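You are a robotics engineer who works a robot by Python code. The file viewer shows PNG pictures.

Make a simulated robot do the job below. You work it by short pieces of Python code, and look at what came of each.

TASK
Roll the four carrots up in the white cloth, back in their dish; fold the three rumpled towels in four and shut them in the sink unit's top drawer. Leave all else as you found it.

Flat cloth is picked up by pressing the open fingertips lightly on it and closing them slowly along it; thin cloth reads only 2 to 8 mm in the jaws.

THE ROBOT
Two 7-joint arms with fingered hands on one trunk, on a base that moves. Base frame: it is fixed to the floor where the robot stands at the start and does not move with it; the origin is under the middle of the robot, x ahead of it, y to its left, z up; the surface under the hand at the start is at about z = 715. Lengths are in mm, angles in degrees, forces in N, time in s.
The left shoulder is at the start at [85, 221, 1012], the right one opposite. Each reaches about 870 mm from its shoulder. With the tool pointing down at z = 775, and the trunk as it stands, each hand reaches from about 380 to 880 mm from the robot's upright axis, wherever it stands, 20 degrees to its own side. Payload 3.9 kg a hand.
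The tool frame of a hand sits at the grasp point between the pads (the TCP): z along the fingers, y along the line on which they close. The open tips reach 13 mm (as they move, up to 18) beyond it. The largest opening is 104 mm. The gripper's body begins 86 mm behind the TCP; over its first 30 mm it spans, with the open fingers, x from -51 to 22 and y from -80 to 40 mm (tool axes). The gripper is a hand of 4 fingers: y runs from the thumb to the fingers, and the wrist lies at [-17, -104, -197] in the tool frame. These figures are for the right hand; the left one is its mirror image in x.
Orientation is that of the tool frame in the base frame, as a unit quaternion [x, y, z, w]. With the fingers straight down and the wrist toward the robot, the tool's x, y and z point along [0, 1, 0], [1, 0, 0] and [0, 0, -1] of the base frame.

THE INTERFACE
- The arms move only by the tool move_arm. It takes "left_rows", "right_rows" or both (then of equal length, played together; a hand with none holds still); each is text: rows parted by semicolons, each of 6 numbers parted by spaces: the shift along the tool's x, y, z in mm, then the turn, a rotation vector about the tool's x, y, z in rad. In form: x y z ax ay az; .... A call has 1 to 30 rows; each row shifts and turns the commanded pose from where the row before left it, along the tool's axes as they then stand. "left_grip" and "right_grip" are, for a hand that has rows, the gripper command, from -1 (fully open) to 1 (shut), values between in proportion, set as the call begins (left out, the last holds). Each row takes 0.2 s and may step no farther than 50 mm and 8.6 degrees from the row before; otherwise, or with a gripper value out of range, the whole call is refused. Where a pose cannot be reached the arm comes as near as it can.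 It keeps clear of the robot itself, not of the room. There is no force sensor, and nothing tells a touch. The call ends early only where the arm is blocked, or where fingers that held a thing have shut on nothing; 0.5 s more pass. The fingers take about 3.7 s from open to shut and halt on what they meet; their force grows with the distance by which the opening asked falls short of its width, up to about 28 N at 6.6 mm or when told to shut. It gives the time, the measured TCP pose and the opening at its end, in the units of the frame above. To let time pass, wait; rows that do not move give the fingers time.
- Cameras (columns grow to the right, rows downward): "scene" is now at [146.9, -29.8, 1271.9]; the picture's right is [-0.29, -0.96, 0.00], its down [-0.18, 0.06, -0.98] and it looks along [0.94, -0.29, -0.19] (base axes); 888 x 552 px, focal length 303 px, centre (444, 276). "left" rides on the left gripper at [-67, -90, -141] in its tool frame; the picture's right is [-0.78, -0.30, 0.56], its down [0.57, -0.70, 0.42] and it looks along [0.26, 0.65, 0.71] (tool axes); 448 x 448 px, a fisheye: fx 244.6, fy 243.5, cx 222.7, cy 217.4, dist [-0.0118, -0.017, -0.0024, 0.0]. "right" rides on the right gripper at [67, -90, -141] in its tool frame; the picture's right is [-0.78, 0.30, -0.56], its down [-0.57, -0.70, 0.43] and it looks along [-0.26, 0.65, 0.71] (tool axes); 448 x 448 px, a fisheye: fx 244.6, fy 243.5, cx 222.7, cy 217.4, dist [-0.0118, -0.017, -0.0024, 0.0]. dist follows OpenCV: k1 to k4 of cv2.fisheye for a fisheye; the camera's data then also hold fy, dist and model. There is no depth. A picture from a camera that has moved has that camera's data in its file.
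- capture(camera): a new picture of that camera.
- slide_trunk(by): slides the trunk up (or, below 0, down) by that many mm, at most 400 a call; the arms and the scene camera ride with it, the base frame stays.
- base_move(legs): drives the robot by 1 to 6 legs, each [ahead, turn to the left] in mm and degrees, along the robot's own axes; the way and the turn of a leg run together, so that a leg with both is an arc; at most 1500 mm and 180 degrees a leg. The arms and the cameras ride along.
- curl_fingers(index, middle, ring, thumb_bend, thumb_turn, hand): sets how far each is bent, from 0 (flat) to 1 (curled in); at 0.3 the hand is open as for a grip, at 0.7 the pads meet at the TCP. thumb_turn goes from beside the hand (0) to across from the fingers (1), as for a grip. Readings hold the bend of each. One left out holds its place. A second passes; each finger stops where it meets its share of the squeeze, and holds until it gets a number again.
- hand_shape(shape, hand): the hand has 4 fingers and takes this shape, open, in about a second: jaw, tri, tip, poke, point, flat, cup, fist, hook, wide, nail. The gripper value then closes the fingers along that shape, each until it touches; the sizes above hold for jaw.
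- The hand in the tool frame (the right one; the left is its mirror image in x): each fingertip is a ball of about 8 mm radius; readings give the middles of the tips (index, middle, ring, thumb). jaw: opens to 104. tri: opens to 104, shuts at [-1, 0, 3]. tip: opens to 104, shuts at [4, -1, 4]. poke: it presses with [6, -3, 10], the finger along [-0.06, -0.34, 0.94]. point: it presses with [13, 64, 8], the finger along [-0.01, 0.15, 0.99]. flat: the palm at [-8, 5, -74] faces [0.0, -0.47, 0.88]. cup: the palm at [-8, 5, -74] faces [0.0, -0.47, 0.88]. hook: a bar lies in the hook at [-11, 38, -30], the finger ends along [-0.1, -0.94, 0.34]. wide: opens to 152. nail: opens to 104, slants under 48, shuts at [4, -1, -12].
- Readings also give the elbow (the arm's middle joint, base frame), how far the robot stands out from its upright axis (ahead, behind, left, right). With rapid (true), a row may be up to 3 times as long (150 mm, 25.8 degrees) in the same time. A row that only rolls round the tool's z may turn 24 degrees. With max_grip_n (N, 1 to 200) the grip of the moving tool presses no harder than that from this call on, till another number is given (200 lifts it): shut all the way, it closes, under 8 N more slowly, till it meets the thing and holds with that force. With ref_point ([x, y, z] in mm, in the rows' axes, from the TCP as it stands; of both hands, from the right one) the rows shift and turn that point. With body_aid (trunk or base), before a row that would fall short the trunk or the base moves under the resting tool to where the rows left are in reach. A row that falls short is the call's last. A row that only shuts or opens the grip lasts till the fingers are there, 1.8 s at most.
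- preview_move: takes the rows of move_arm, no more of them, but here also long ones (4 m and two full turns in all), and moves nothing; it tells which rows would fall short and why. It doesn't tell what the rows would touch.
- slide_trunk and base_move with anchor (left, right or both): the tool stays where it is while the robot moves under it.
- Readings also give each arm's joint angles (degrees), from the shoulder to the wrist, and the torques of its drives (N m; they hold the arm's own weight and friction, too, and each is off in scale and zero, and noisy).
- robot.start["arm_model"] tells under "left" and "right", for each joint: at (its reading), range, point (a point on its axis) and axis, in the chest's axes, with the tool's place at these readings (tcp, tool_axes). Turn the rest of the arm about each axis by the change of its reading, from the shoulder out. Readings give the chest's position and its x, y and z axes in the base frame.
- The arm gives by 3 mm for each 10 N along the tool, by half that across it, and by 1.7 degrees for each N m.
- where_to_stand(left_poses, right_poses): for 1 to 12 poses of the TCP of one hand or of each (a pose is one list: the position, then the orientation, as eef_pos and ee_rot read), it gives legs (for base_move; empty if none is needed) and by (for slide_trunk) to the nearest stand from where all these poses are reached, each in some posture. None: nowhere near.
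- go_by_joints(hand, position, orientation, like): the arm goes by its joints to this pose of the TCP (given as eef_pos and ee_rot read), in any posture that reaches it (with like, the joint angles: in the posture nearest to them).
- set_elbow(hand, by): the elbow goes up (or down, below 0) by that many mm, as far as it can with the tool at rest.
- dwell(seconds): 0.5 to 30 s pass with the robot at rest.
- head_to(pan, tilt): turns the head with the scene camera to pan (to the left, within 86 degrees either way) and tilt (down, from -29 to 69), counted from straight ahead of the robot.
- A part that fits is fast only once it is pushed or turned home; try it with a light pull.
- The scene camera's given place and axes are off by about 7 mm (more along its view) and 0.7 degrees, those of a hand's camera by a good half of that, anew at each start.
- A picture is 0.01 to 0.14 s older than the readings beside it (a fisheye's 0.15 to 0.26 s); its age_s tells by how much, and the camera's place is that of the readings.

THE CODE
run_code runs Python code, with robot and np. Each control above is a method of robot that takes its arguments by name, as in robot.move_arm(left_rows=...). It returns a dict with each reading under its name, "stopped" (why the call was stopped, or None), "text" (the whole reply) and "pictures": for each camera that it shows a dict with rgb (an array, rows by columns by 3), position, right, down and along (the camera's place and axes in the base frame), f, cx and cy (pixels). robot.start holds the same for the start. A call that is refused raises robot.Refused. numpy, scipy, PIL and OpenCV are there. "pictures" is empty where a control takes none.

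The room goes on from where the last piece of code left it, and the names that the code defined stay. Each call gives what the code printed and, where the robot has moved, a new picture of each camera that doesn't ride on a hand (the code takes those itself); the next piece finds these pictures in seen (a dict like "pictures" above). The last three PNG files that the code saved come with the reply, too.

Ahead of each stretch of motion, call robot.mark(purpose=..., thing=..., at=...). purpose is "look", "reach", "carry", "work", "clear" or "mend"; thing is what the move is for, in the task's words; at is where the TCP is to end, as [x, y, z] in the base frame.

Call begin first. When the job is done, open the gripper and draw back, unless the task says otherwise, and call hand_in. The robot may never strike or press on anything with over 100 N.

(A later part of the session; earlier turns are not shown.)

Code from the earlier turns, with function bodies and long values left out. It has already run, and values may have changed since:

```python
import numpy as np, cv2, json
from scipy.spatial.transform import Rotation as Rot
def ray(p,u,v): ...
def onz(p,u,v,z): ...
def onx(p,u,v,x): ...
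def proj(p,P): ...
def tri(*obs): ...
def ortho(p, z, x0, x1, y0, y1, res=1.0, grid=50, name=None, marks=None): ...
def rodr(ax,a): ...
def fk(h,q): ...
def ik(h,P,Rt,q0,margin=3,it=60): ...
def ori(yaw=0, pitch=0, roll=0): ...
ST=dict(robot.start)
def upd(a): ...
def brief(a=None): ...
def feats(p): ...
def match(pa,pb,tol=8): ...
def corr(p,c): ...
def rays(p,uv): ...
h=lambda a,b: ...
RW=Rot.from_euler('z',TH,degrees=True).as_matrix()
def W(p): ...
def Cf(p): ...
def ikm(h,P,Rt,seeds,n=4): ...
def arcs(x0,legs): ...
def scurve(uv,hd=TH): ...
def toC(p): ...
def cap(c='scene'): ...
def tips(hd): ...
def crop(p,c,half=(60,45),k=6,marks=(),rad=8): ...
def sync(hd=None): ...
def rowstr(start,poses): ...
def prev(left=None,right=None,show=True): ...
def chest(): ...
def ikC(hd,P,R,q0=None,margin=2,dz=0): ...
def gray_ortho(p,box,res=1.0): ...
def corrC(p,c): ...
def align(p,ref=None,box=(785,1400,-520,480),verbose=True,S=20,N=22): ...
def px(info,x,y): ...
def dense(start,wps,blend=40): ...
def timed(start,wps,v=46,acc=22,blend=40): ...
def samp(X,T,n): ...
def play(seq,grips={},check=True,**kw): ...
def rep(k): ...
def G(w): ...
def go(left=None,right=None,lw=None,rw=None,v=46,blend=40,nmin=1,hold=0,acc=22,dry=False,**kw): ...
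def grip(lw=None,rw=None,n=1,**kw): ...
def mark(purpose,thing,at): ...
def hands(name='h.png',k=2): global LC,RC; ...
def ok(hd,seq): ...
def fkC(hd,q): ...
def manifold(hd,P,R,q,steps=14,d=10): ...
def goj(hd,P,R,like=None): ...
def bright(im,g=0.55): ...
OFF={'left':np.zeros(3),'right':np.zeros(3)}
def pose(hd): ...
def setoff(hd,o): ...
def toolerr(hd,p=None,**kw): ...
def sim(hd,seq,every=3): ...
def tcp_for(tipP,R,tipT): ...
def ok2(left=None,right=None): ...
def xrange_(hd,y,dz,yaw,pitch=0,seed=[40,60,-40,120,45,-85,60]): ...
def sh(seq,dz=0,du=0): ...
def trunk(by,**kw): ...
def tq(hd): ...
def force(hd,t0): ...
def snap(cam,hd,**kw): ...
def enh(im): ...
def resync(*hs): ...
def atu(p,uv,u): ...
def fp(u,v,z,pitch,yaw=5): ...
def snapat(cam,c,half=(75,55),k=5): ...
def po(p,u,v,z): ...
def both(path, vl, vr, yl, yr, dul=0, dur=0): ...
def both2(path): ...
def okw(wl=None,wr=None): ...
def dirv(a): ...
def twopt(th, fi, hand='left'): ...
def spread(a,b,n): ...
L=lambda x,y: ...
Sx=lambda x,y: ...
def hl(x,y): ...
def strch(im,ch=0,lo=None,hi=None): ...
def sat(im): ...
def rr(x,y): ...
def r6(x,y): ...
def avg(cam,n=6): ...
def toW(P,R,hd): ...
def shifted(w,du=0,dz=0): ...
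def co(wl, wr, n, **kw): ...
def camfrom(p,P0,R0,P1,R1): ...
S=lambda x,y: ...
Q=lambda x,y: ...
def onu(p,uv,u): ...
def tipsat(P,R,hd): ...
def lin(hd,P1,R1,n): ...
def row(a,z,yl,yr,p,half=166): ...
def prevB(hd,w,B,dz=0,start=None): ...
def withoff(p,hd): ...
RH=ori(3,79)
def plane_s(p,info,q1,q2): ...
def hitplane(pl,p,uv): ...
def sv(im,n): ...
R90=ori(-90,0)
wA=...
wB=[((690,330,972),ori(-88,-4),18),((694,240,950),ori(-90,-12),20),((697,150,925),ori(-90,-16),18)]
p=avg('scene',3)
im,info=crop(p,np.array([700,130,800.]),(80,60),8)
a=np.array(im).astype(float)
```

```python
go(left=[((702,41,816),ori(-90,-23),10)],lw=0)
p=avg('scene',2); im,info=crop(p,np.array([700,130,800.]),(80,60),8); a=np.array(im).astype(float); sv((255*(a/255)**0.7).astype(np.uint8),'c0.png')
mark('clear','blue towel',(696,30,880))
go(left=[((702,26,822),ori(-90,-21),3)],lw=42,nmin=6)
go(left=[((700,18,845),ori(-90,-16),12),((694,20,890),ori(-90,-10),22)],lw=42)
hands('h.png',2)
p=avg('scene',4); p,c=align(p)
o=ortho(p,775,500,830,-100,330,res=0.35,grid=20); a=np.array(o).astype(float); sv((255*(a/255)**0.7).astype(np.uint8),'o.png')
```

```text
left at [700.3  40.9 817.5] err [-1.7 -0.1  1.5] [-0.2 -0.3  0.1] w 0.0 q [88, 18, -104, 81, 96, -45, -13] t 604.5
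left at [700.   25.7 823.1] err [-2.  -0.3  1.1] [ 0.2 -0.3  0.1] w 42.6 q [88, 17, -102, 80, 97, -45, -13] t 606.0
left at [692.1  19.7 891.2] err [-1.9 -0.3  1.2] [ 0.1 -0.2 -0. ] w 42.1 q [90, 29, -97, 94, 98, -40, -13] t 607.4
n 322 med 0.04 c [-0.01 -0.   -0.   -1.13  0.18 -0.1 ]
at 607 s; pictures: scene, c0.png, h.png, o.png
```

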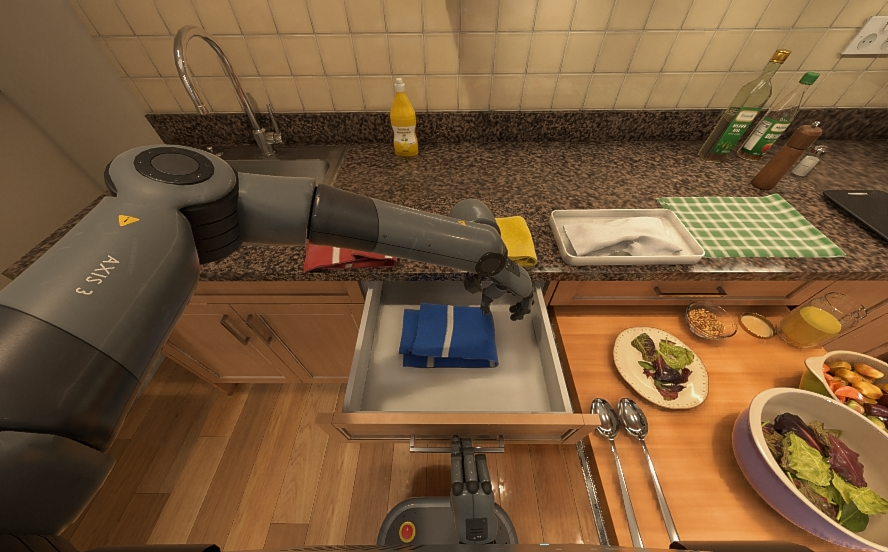

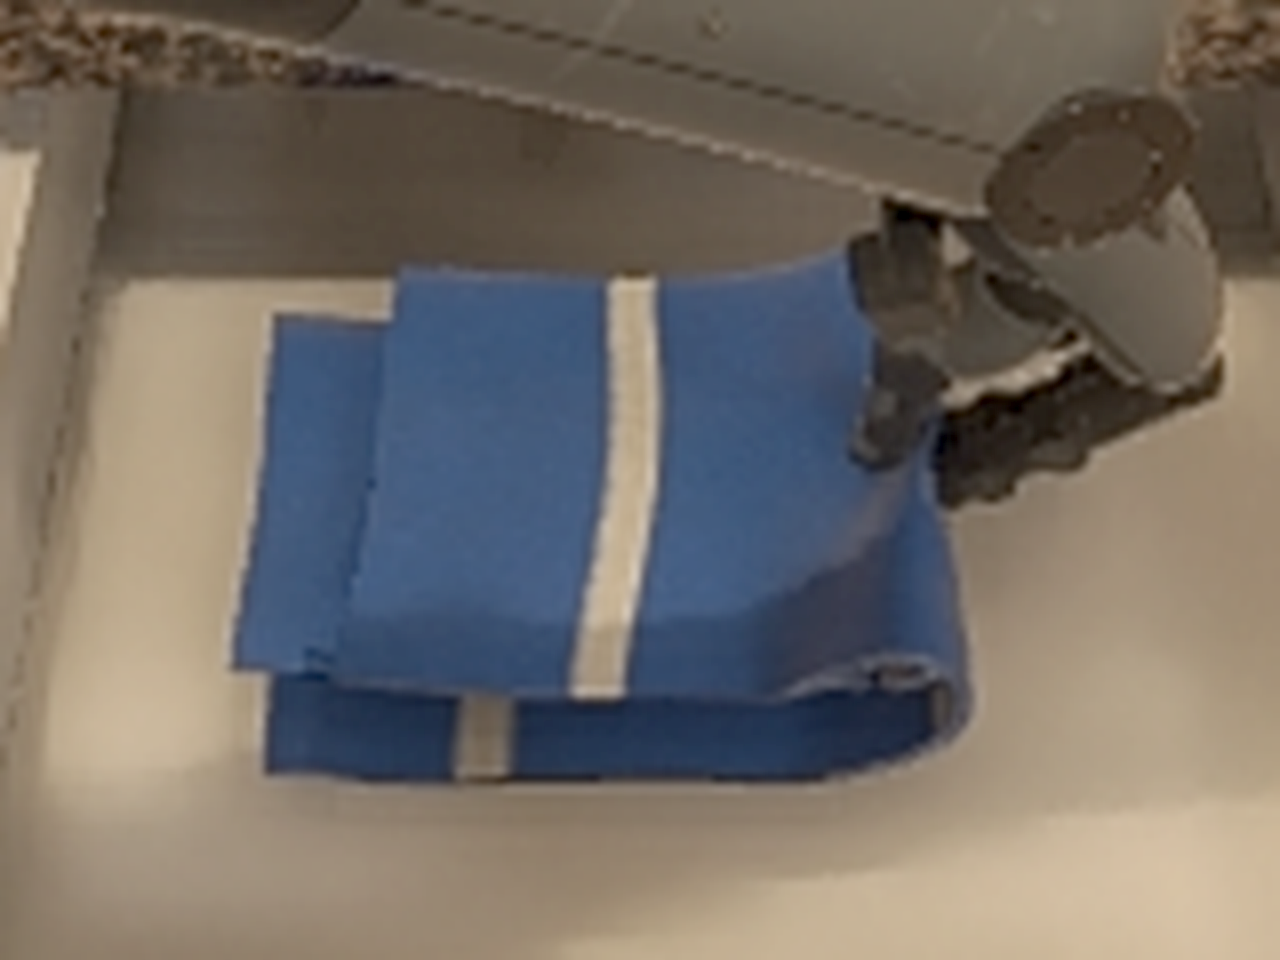

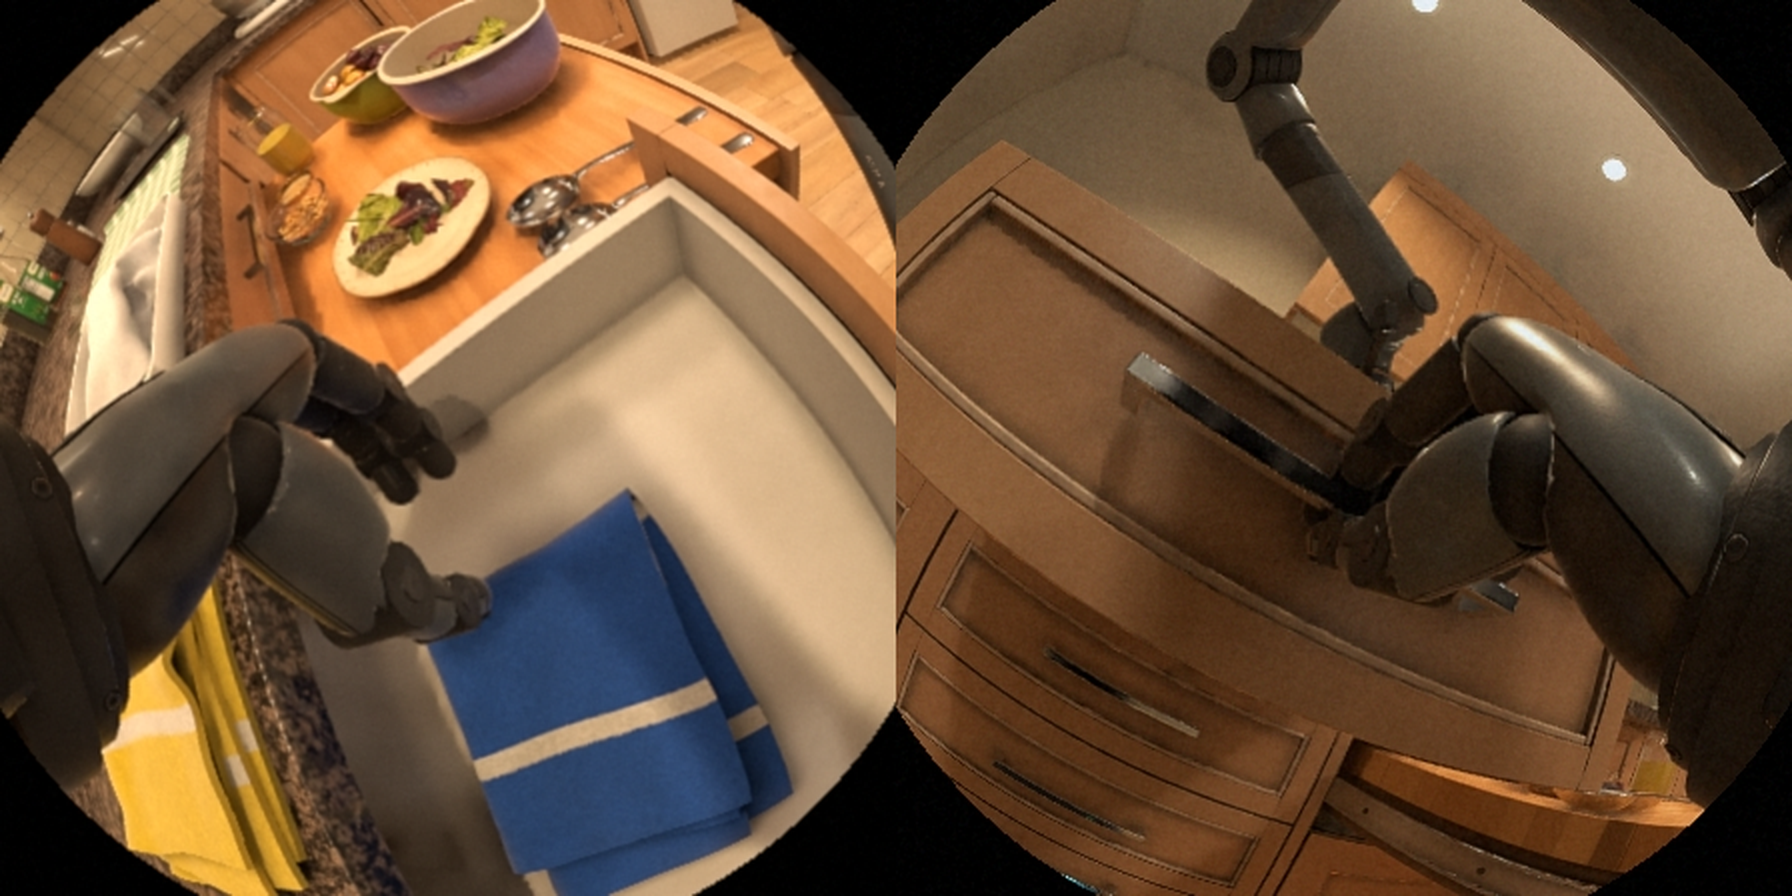

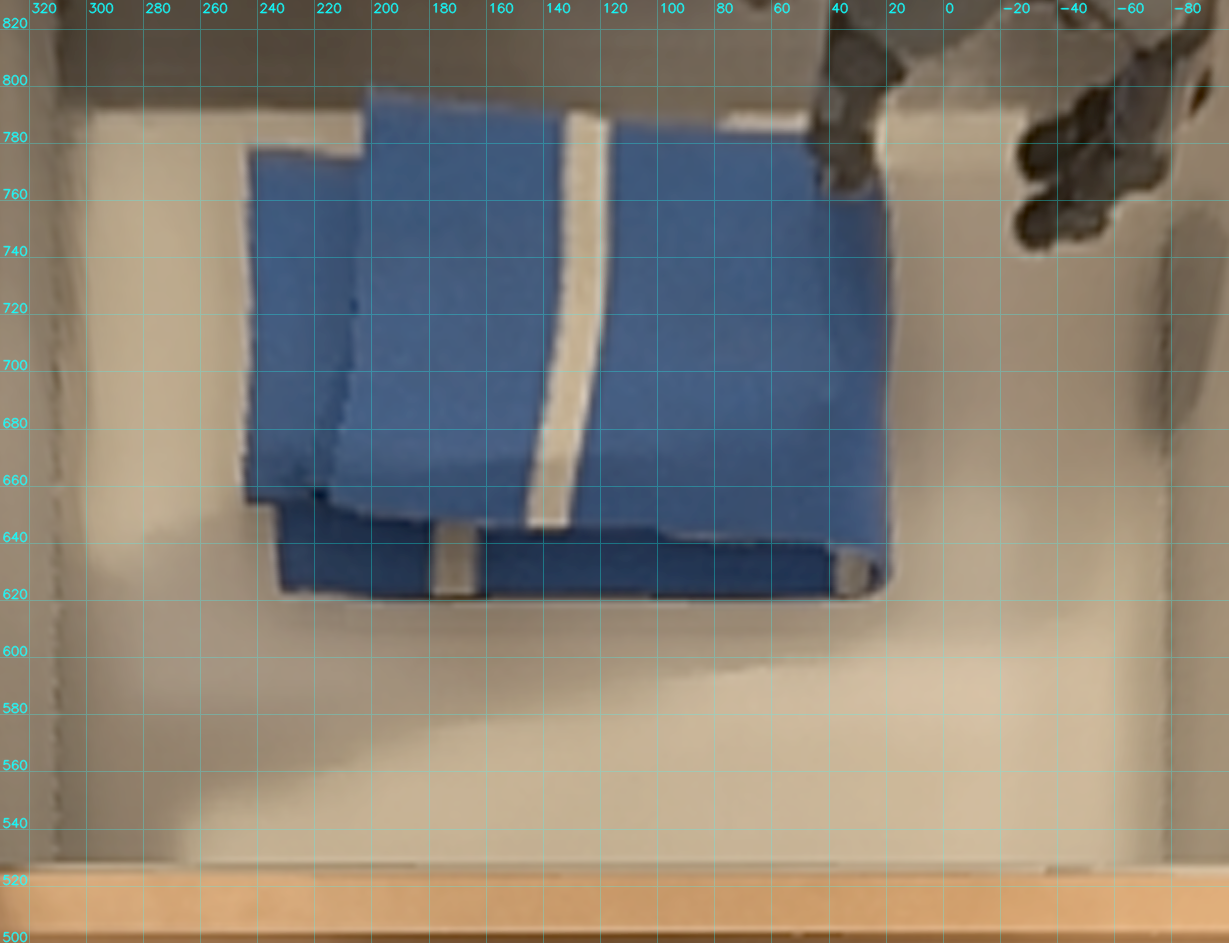

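```python
for r in (15,-15): print(r, ori(-90,2,r)[:,2])
RS=ori(-90,2,15) if ori(-90,2,15)[0,2]>0 else ori(-90,2,-15)
print(RS)
w=[((675,100,850),ori(-90,-2,0)),((668,130,812),RS,20),((668,130,790),RS,10),((736,130,790),RS,15),((725,125,830),RS),((700,60,940),R90),((780,0,1000),ori(-85,-10))]
print(okw(wl=w))
for yaw in (-90,-80,-70,-60):
    print(yaw, okw(wl=[((700,60,940),R90),((780,0,1000),ori(yaw,-10)),((880,-55,970),ori(yaw,-13)),((880,-55,925),ori(yaw,-13))]))
print('front',okw(wl=[((650,200,1100),R90),((597,395,1060),ori(-86,0)),((597,395,990),ori(-86,0)),((597,240,950),ori(-90,-12)),((597,110,890),ori(-90,-17)),((597,25,816),ori(-90,-23)),((597,10,830),ori(-90,-20)),((600,20,900),ori(-90,-10))]))
p=avg('scene',4); p,c=align(p)
```

```text
15 [ 0.26 -0.03 -0.97]
-15 [-0.26 -0.03 -0.97]
[[ 0.97  0.    0.26]
 [ 0.01 -1.   -0.03]
 [ 0.26  0.03 -0.97]]
OK
-90 ['left hand would fall short: row 3, 4 (row 3: the arm is stretched; short by 59.0 mm and 2.0 degrees; no clear posture reaches the last pose from here; it does with the ba']
-80 ['left hand would fall short: row 3, 4 (row 3: the arm is stretched; short by 49.0 mm and 1.0 degrees; no clear posture reaches the last pose from here; it does with the ba']
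-70 ['left hand would fall short: row 3, 4 (row 3: the arm is stretched; short by 40.0 mm and 1.0 degrees; no clear posture reaches the last pose from here; it does with the ba']
-60 ['left hand would fall short: row 3, 4 (row 3: the arm is stretched; short by 32.0 mm and 1.0 degrees; no clear posture reaches the last pose from here; it does with the ba']
front OK
n 322 med 0.04 c [-0.01 -0.   -0.   -1.14  0.17 -0.09]
at 607 s; pictures: scene
```

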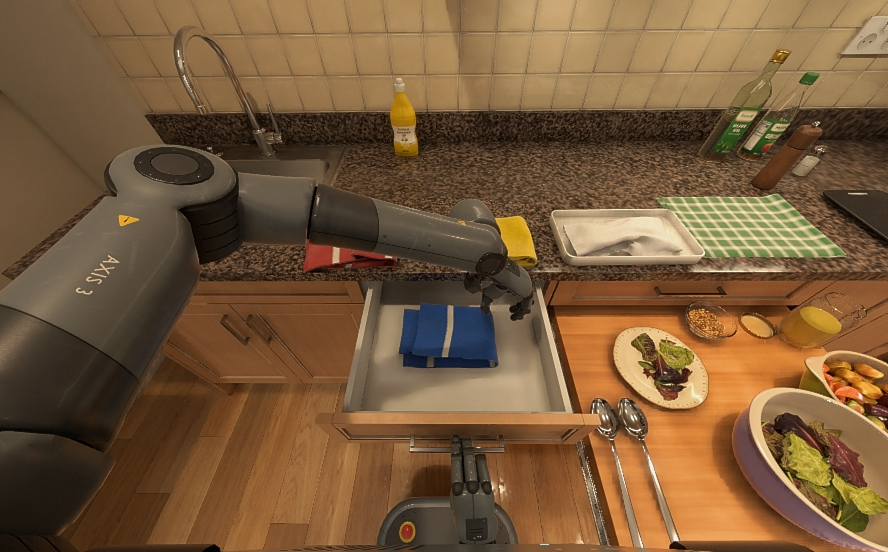

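```python
for roll in (10,15,20,25):
  for yaw in (-90,-82):
    r=okw(wl=[((700,60,940),R90),((780,0,1000),ori(yaw,-10,roll)),((878,-57,965),ori(yaw,-13,roll)),((878,-57,925),ori(yaw,-13,roll))])
    print(roll,yaw, r if r=='OK' else r[0][:110])
print('red',okw(wl=[((700,200,960),R90),((800,265,1000),ori(-90,-10)),((868,265,965),ori(-90,-13)),((868,265,925),ori(-90,-13)),((868,400,1130),ori(-90,0))]))
def wp(P,R,hd='left'):
    return list(W(np.array(P,float)-OFF[hd]))+list(Rot.from_matrix(RW@R).as_quat())
Ls=[wp((882,-57,925),ori(-90,-13)),wp((882,-57,970),ori(-90,-13)),wp((868,265,925),ori(-90,-13)),wp((597,395,990),R90),wp((597,110,890),ori(-90,-17)),wp((597,25,816),ori(-90,-23)),wp((800,150,1130),R90)]
Rs=[wp((472,110,796.5),RH,'right')]
print(robot.where_to_stand(left_poses=Ls,right_poses=Rs)['text'])
print(robot.where_to_stand(left_poses=Ls)['text'])
```

```text
10 -90 left hand would fall short: row 3, 4 (row 3: the arm is stretched; short by 30.0 mm and 1.0 degrees; no clear 
10 -82 left hand would fall short: row 3, 4 (row 3: the arm is stretched; short by 25.0 mm and 1.0 degrees; no clear 
15 -90 left hand would fall short: row 3, 4 (row 3: the arm is stretched; short by 16.0 mm and 0.0 degrees; no clear 
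15 -82 left hand would fall short: row 3, 4 (row 3: the arm is stretched; short by 13.0 mm and 0.0 degrees; no clear 
20 -90 left hand would fall short: row 4 (row 4: the arm is stretched; short by 30.0 mm and 0.0 degrees; the last pos
20 -82 left hand would fall short: row 4 (row 4: the arm is stretched; short by 30.0 mm and 0.0 degrees; the last pos
25 -90 OK
25 -82 OK
red OK
legs: [[75.0, 0.0], [0.0, -30.0]]
by: -100.0
legs: [[0.0, -45.0], [212.1, 0.0], [0.0, 45.0]]
by: 0.0
at 607 s; pictures: scene
```

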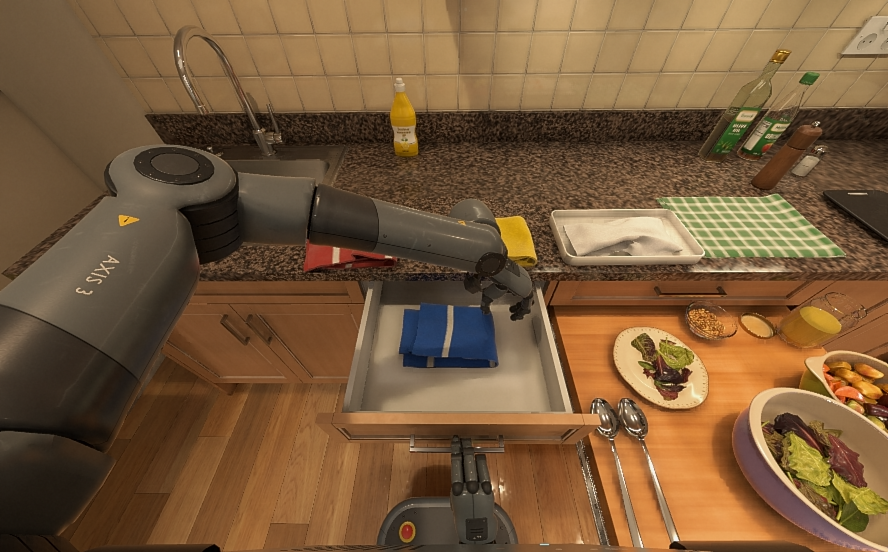

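```python
AX=Cf(np.array([ST['robot x, y, heading'][0],ST['robot x, y, heading'][1],0]));print(AX)
def rt(w,a):
    Rz=Rot.from_euler('z',-a,degrees=True).as_matrix()
    return [(Rz@(np.array(x[0],float)-AX)+AX,Rz@x[1]) for x in w]
yel=[((700,40,960),R90),((780,-30,1000),ori(-90,-10)),((880,-57,965),ori(-90,-13)),((880,-57,922),ori(-90,-13)),((875,20,1040),R90),((860,80,1130),R90)]
fr=[((650,200,1100),R90),((597,395,1060),ori(-86,0)),((597,395,990),ori(-86,0)),((597,240,950),ori(-90,-12)),((597,110,890),ori(-90,-17)),((597,25,816),ori(-90,-23)),((597,10,830),ori(-90,-20)),((600,20,900),ori(-90,-10))]
red=[((700,200,960),R90),((800,265,1000),ori(-90,-10)),((868,265,965),ori(-90,-13)),((868,265,925),ori(-90,-13)),((868,400,1130),ori(-90,0))]
for a in (-16,-20,-24):
    for nm,w_ in (('yel',yel),('fr',fr),('red',red)):
        r=okw(wl=rt(w_,a)); print(a,nm, r if r=='OK' else r[0][:170])
    r=okw(wr=rt([((472,110,796.5),RH),((640,110,796.5),RH),((811,110,796.5),RH)],a)); print(a,'right', r if r=='OK' else r[0][:170])
```

```text
[204.62 134.83   0.  ]
-16 yel left hand would fall short: row 4 (row 4: the arm is stretched; short by 21.0 mm and 0.0 degrees; another posture of the arm reaches the last pose; with body_aid the robo
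-16 fr left hand would fall short: row 5, 6, 7, 8 (row 5: joint 1, 2 at its end (1 is at the shoulder); short by 41.0 mm and 1.0 degrees; another posture of the arm reaches the 
-16 red OK
-16 right right hand would fall short: row 3 (row 3: the arm would meet the robot's body; short by 33.0 mm and 0.0 degrees; the last pose is in reach with the trunk moved by -100.0
-20 yel OK
-20 fr left hand would fall short: row 4, 5, 6, 7, 8 (row 4: joint 1, 4 at its end (1 is at the shoulder); short by 70.0 mm and 5.0 degrees; another posture of the arm reaches t
-20 red OK
-20 right right hand would fall short: row 3 (row 3: the arm would meet the robot's body; short by 60.0 mm and 0.0 degrees; the last pose is in reach with the trunk moved by -100.0
-24 yel OK
-24 fr left hand would fall short: row 4, 5, 6, 7, 8 (row 4: joint 1, 4 at its end (1 is at the shoulder); short by 101.0 mm and 8.0 degrees; another posture of the arm reaches 
-24 red OK
-24 right right hand would fall short: row 3 (row 3: the arm would meet the robot's body; short by 90.0 mm and 0.0 degrees; the last pose is in reach with the trunk moved by -100.0
at 607 s; pictures: scene
```

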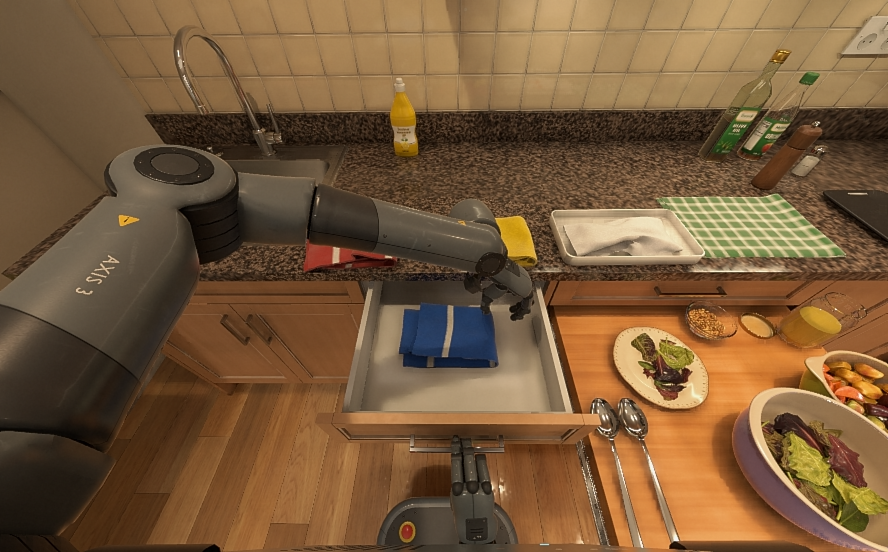

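```python
RS=ori(-90,2,14)
mark('carry','blue towel',(736,128,790))
go(left=[((676,95,858),ori(-90,-2,7)),((668,128,815),RS,20),((668,128,790),RS,9)],lw=72,blend=25)
print(tips('left'))
hands('h.png',2)
```

```text
left at [665.8 128.1 791.9] err [-2.2  0.1  1.9] [ 0.3 -0.  -0.1] w 71.5 q [65, 50, -103, 110, 43, -17, 4] t 609.1
[[655.68  85.4  786.77]
 [677.78  85.28 791.57]
 [681.99 136.91 851.34]
 [667.16 173.04 787.75]]
at 609 s; pictures: scene, h.png
```

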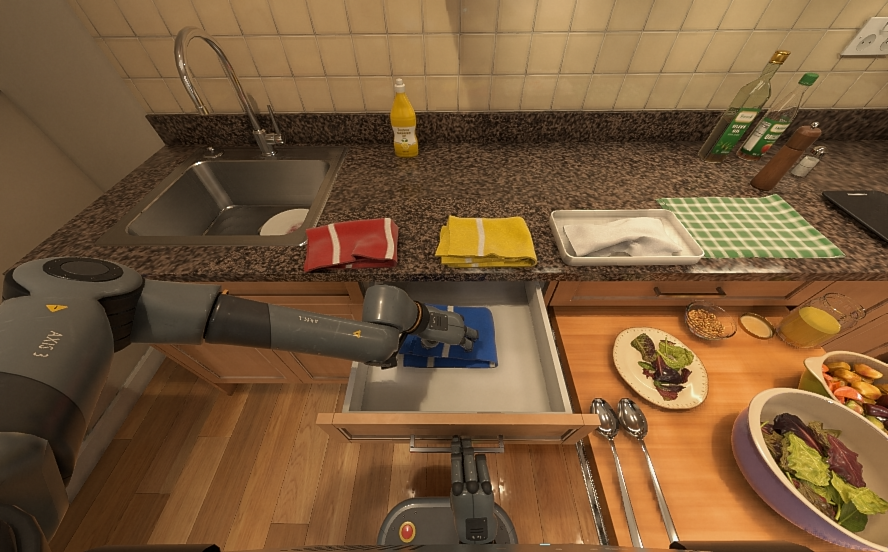

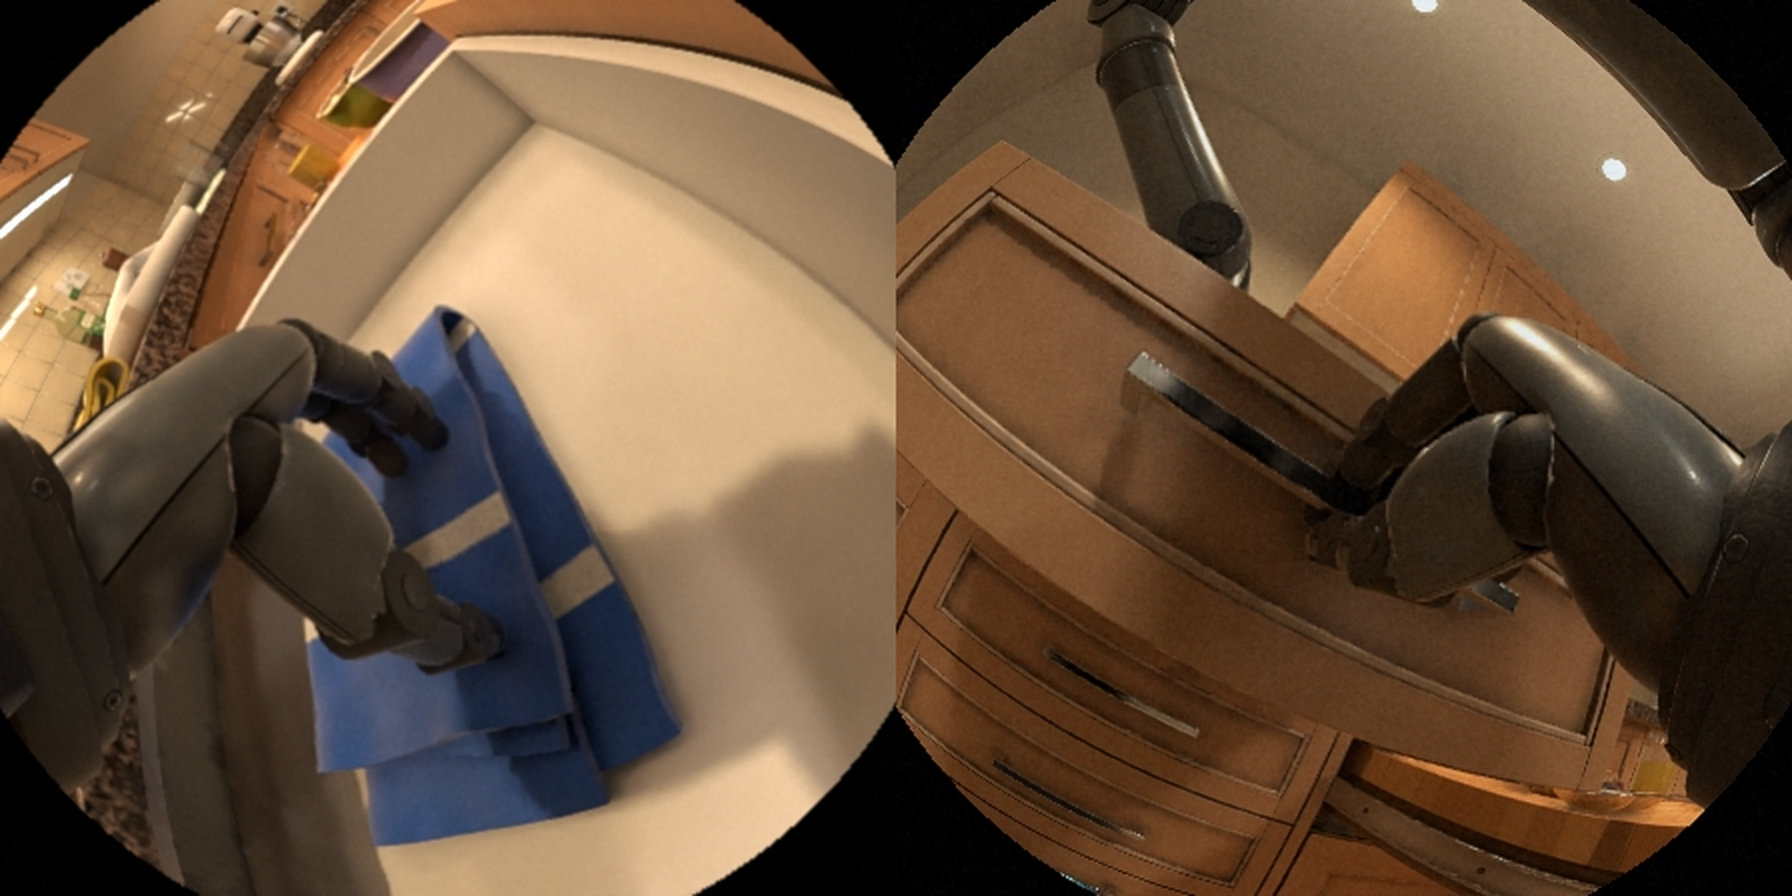

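```python
P_y=avg('scene',8); P_y,c=align(P_y)
go(left=[((672,128,788.5),RS,6),((737,128,788.5),RS,13)],blend=4)
print(tips('left'))
mark('reach','yellow towel',(880,-57,925))
go(left=[((730,126,812),RS,18),((705,110,880),ori(-88,-2,8),30),((720,120,985),ori(-76,-8,0),35)],lw=50)
p=avg('scene',4); p,c=align(p)
o=ortho(p,775,500,900,-100,330,res=0.4,grid=20); a=np.array(o).astype(float); sv((255*(a/255)**0.7).astype(np.uint8),'o.png')
o=ortho(P_y,922,760,1000,-120,520,res=0.4,grid=20); sv(o,'o2.png')
hands('h.png',2)
```

```text
n 335 med 0.04 c [ 0.    0.    0.   -1.17 -0.12 -0.05]
left at [734.2 127.5 792.5] err [-2.8 -0.5  4. ] [-0.2 -0.1 -0.2] w 57.8 q [82, 41, -117, 97, 66, -3, -4] t 610.6
[[725.66  92.21 787.59]
 [745.29  92.39 793.98]
 [749.19 136.31 854.45]
 [735.55 162.13 787.57]]
left at [717.6 120.7 986.4] err [-2.4  0.7  1.4] [ 0.1 -0.   0. ] w 49.1 q [107, 50, -106, 109, 111, -34, -8] t 613.7
n 242 med 0.04 c [-0.   -0.01 -0.01 -1.14  0.13 -0.2 ]
at 614 s; pictures: scene, o.png, o2.png, h.png
```

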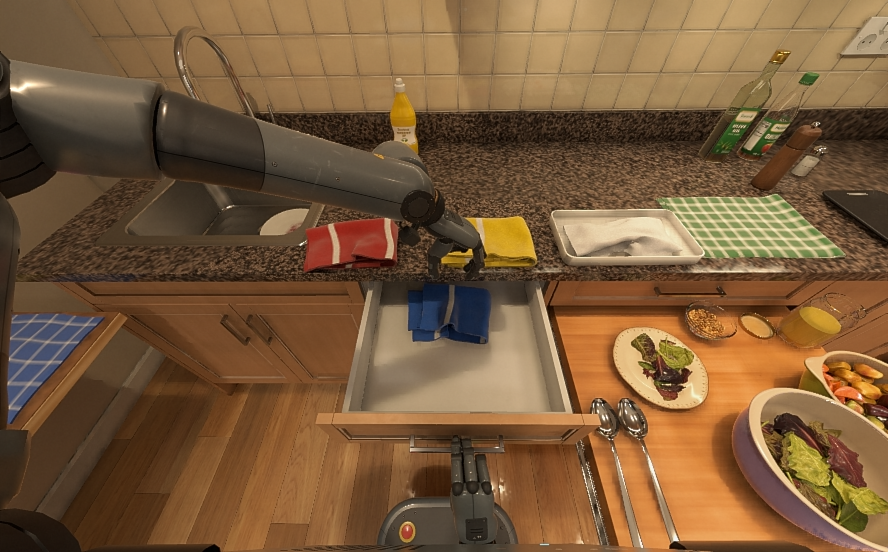

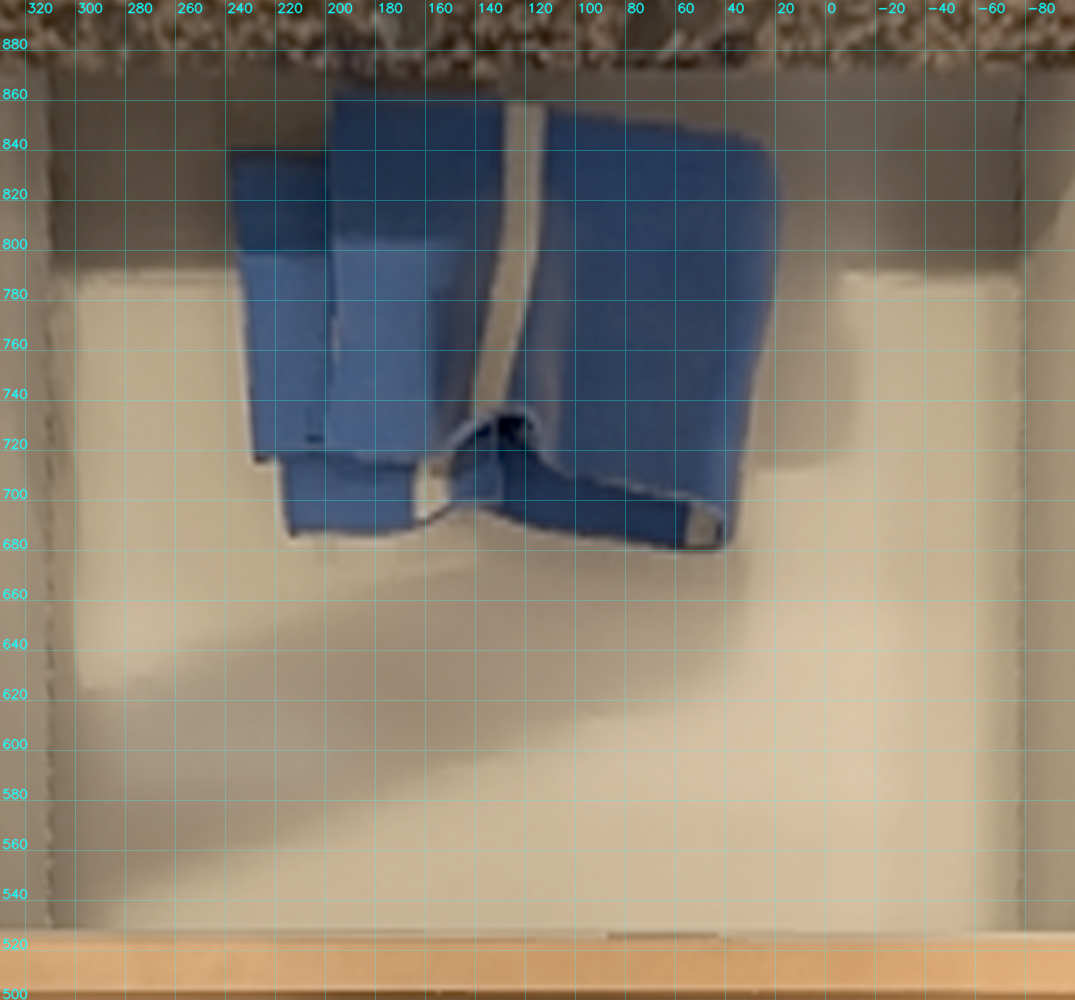

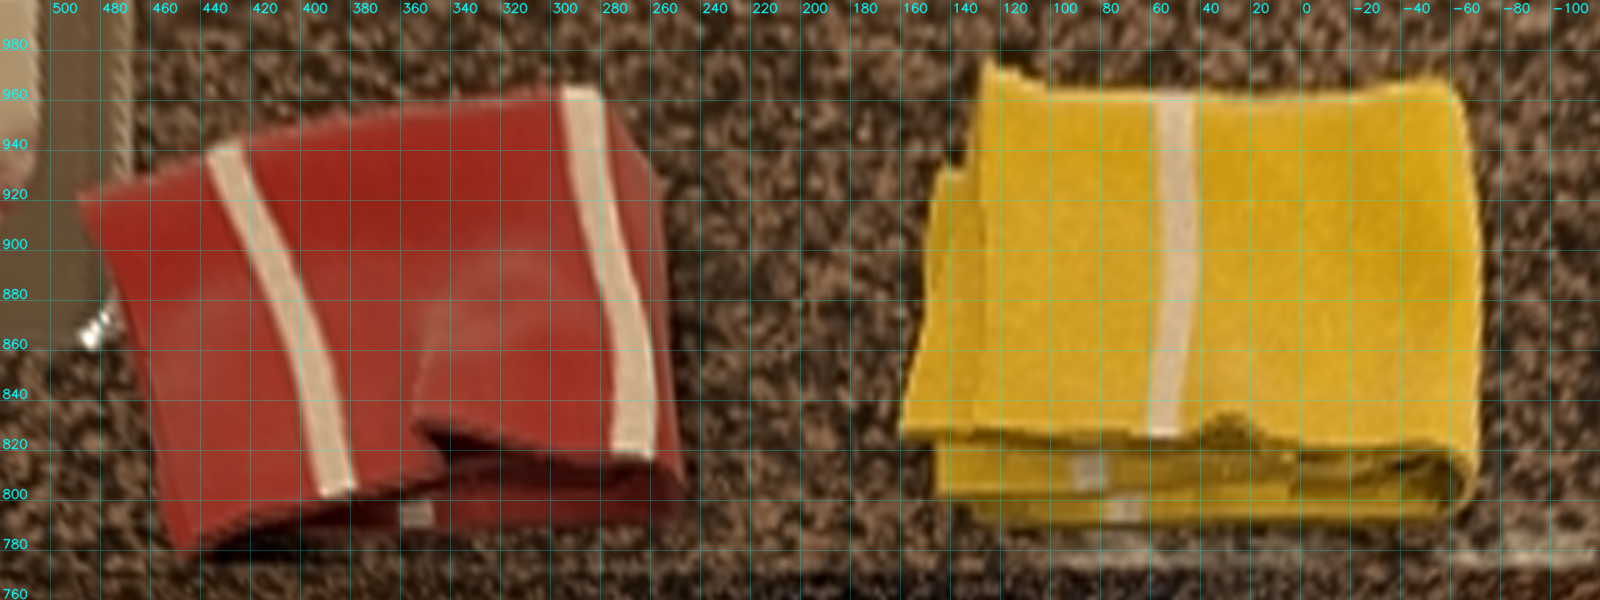

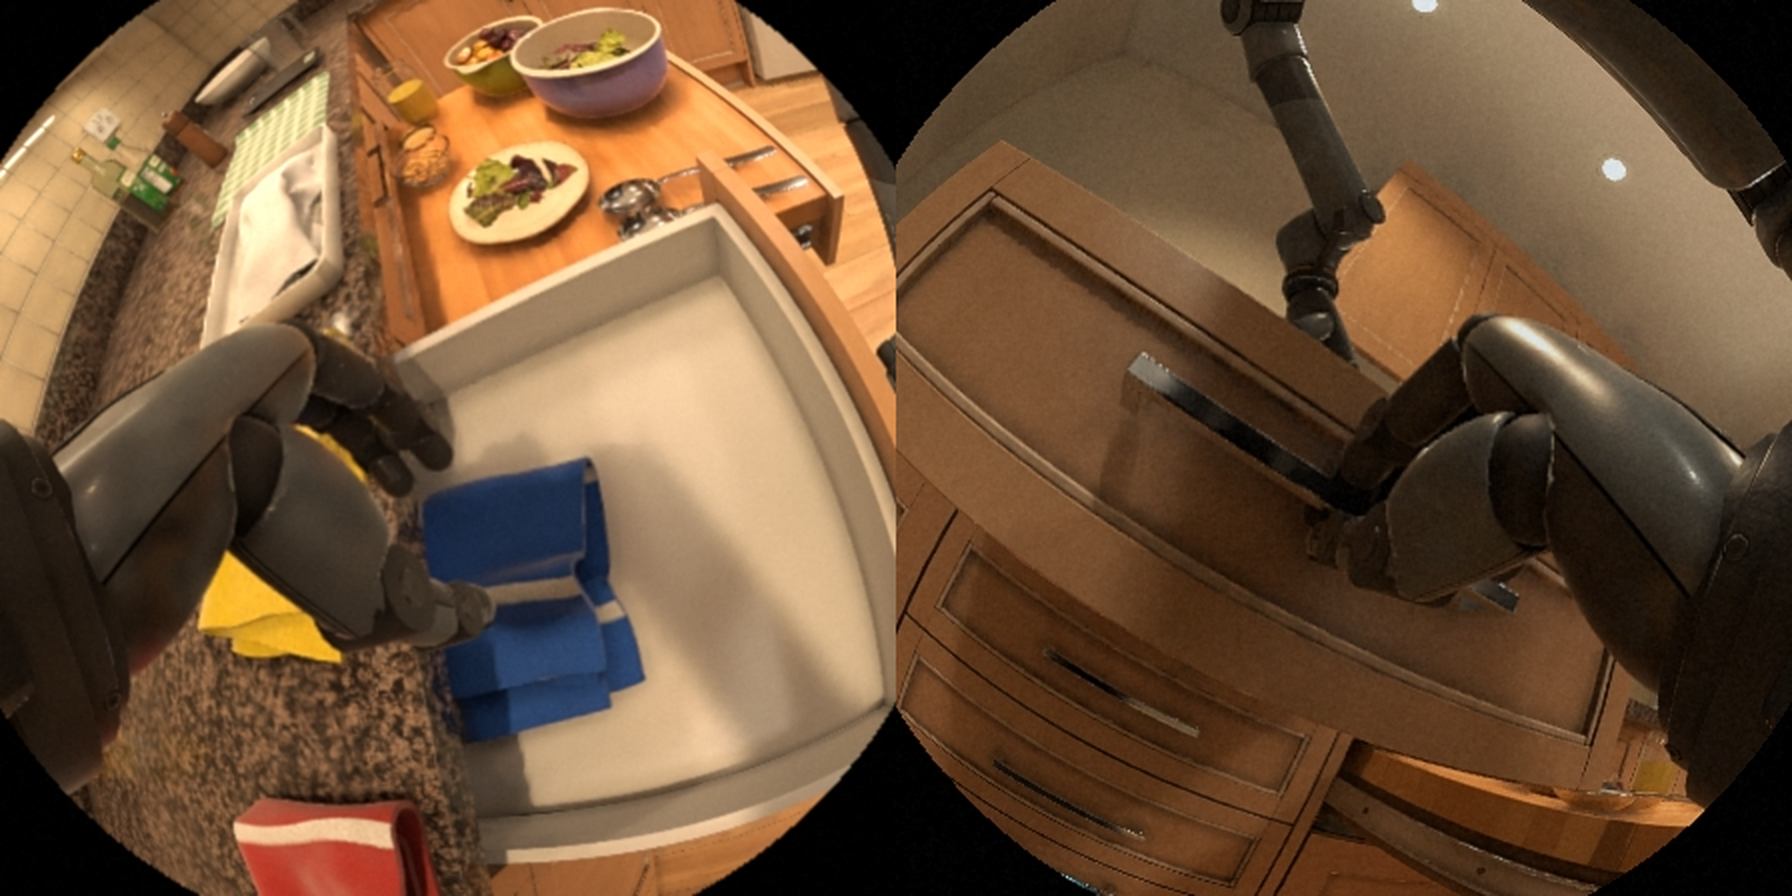

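```python
mark('mend','blue towel',(733,130,790))
go(left=[((705,125,890),ori(-88,-2,8),35),((728,130,825),RS,25),((733,130,790.5),RS,10)],lw=48,blend=25)
print(tips('left'))
grip(lw=86,n=7)
print(tips('left'))
go(left=[((730,129,815),RS,15),((705,120,880),ori(-88,-2,8),30)],lw=86)
p=avg('scene',4); im,info=crop(p,np.array([740,130,790.]),(70,50),9); a=np.array(im).astype(float); sv((255*(a/255)**0.7).astype(np.uint8),'c.png')
hands('h.png',2)
```

```text
left at [730.4 130.2 793.2] err [-2.6  0.2  2.7] [ 0.1 -0.1  0.1] w 48.3 q [79, 43, -114, 98, 66, -7, -6] t 616.4
[[721.79  99.07 788.53]
 [741.41  98.33 792.97]
 [746.14 139.31 852.58]
 [730.93 163.12 788.75]]
left at [730.9 129.1 793.1] err [-2.1 -0.9  2.6] [ 0.1 -0.2  0.1] w 35.1 q [79, 43, -113, 98, 66, -7, -6] t 618.7
[[723.77 103.01 788.2 ]
 [742.86 107.69 792.89]
 [745.26 137.8  857.15]
 [731.26 154.21 790.1 ]]
left at [702.9 120.4 881.8] err [-2.1  0.4  1.8] [-0.2 -0.3 -0.1] w 83.2 q [98, 47, -117, 111, 87, -13, -9] t 620.4
at 620 s; pictures: scene, c.png, h.png
```

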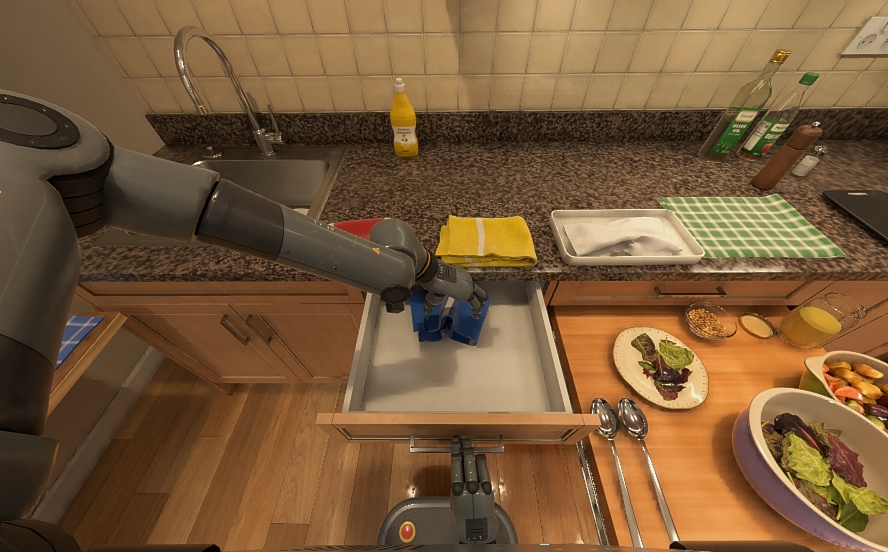

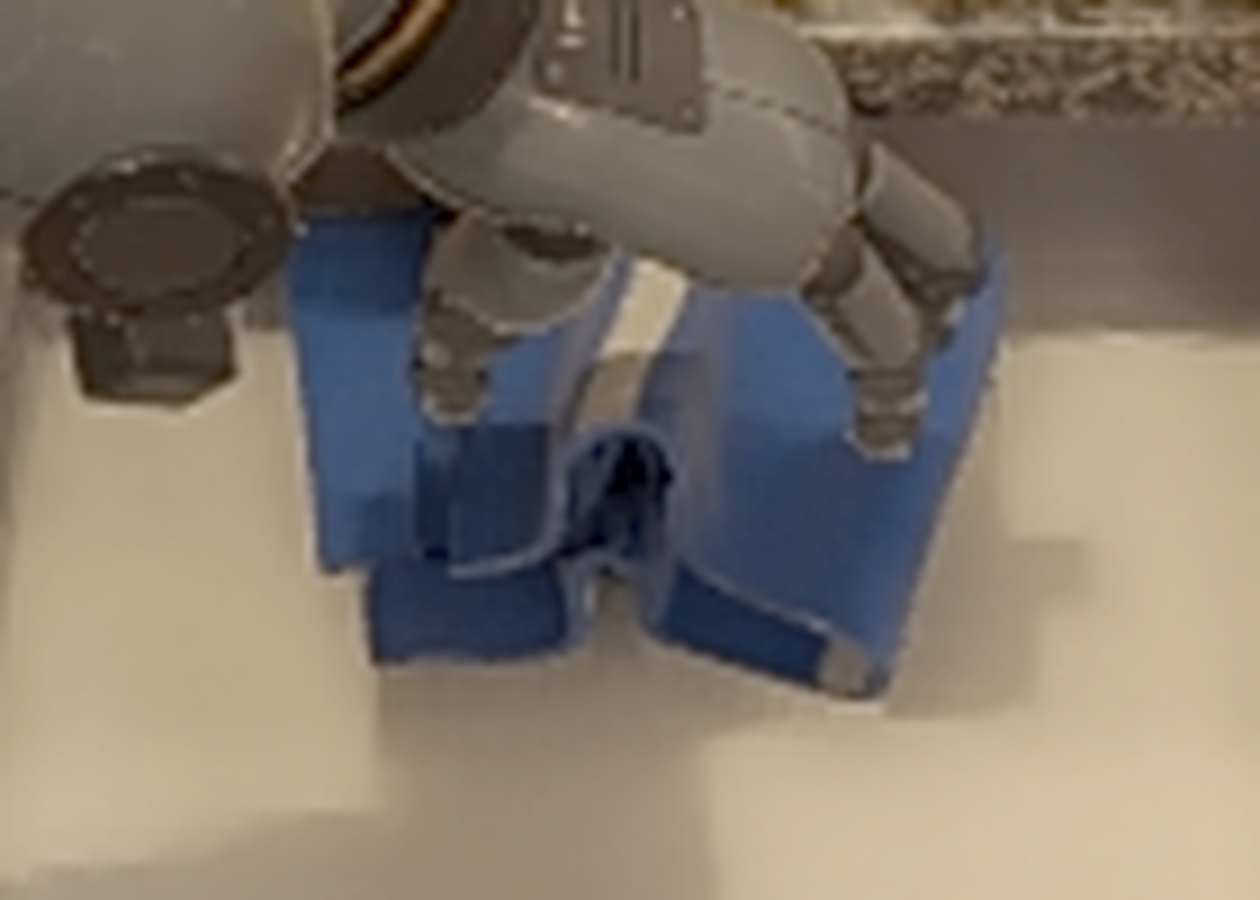

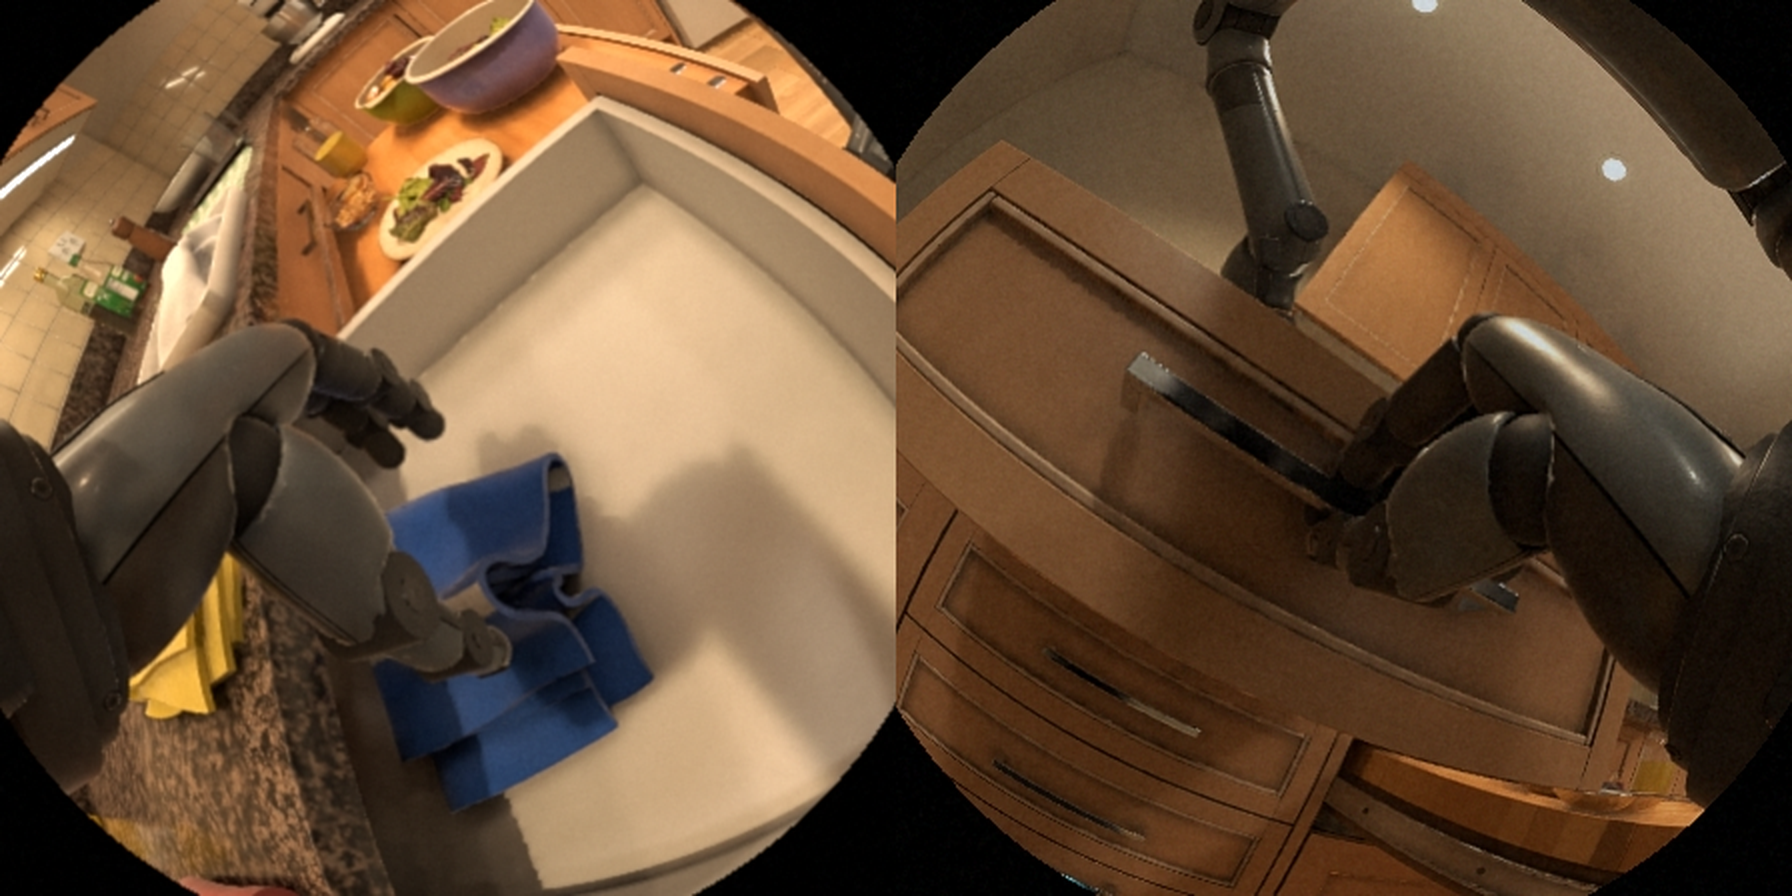

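```python
RC2=ori(-90,-12,10)
go(left=[((715,85,850),RC2,8),((724,78,820),RC2,8)],lw=0,nmin=12,max_grip_n=200)
print(ST['left_grip_width'])
go(left=[((724,78,790.5),RC2,9)],lw=0)
print(tips('left'))
p=avg('scene',2); im,info=crop(p,np.array([740,130,790.]),(70,50),9); a=np.array(im).astype(float); sv((255*(a/255)**0.7).astype(np.uint8),'c0.png')
go(left=[((726,28,790.5),RC2,10)],lw=0)
print(tips('left'))
p=avg('scene',2); im,info=crop(p,np.array([740,130,790.]),(70,50),9); a=np.array(im).astype(float); sv((255*(a/255)**0.7).astype(np.uint8),'c.png')
hands('h.png',2)
```

```text
left at [722.2  77.7 821. ] err [-1.8 -0.3  1. ] [ 0. -0. -0.] w 9.7 q [95, 28, -118, 95, 86, -20, -6] t 623.2
9.7
left at [722.   77.2 792.7] err [-2.  -0.8  2.2] [-0.1 -0.  -0.2] w 0.0 q [92, 26, -119, 92, 83, -18, -5] t 624.5
[[715.45  75.14 786.52]
 [732.9   78.01 792.57]
 [741.21  70.91 855.59]
 [723.22  81.41 793.5 ]]
left at [723.8  28.3 792.9] err [-2.2  0.3  2.4] [ 0.  -0.  -0.2] w 0.0 q [91, 18, -116, 84, 87, -21, -6] t 625.8
[[717.24  26.3  786.71]
 [734.69  29.15 792.77]
 [741.61  19.42 860.9 ]
 [725.01  32.56 793.71]]
at 626 s; pictures: scene, c0.png, c.png, h.png
```

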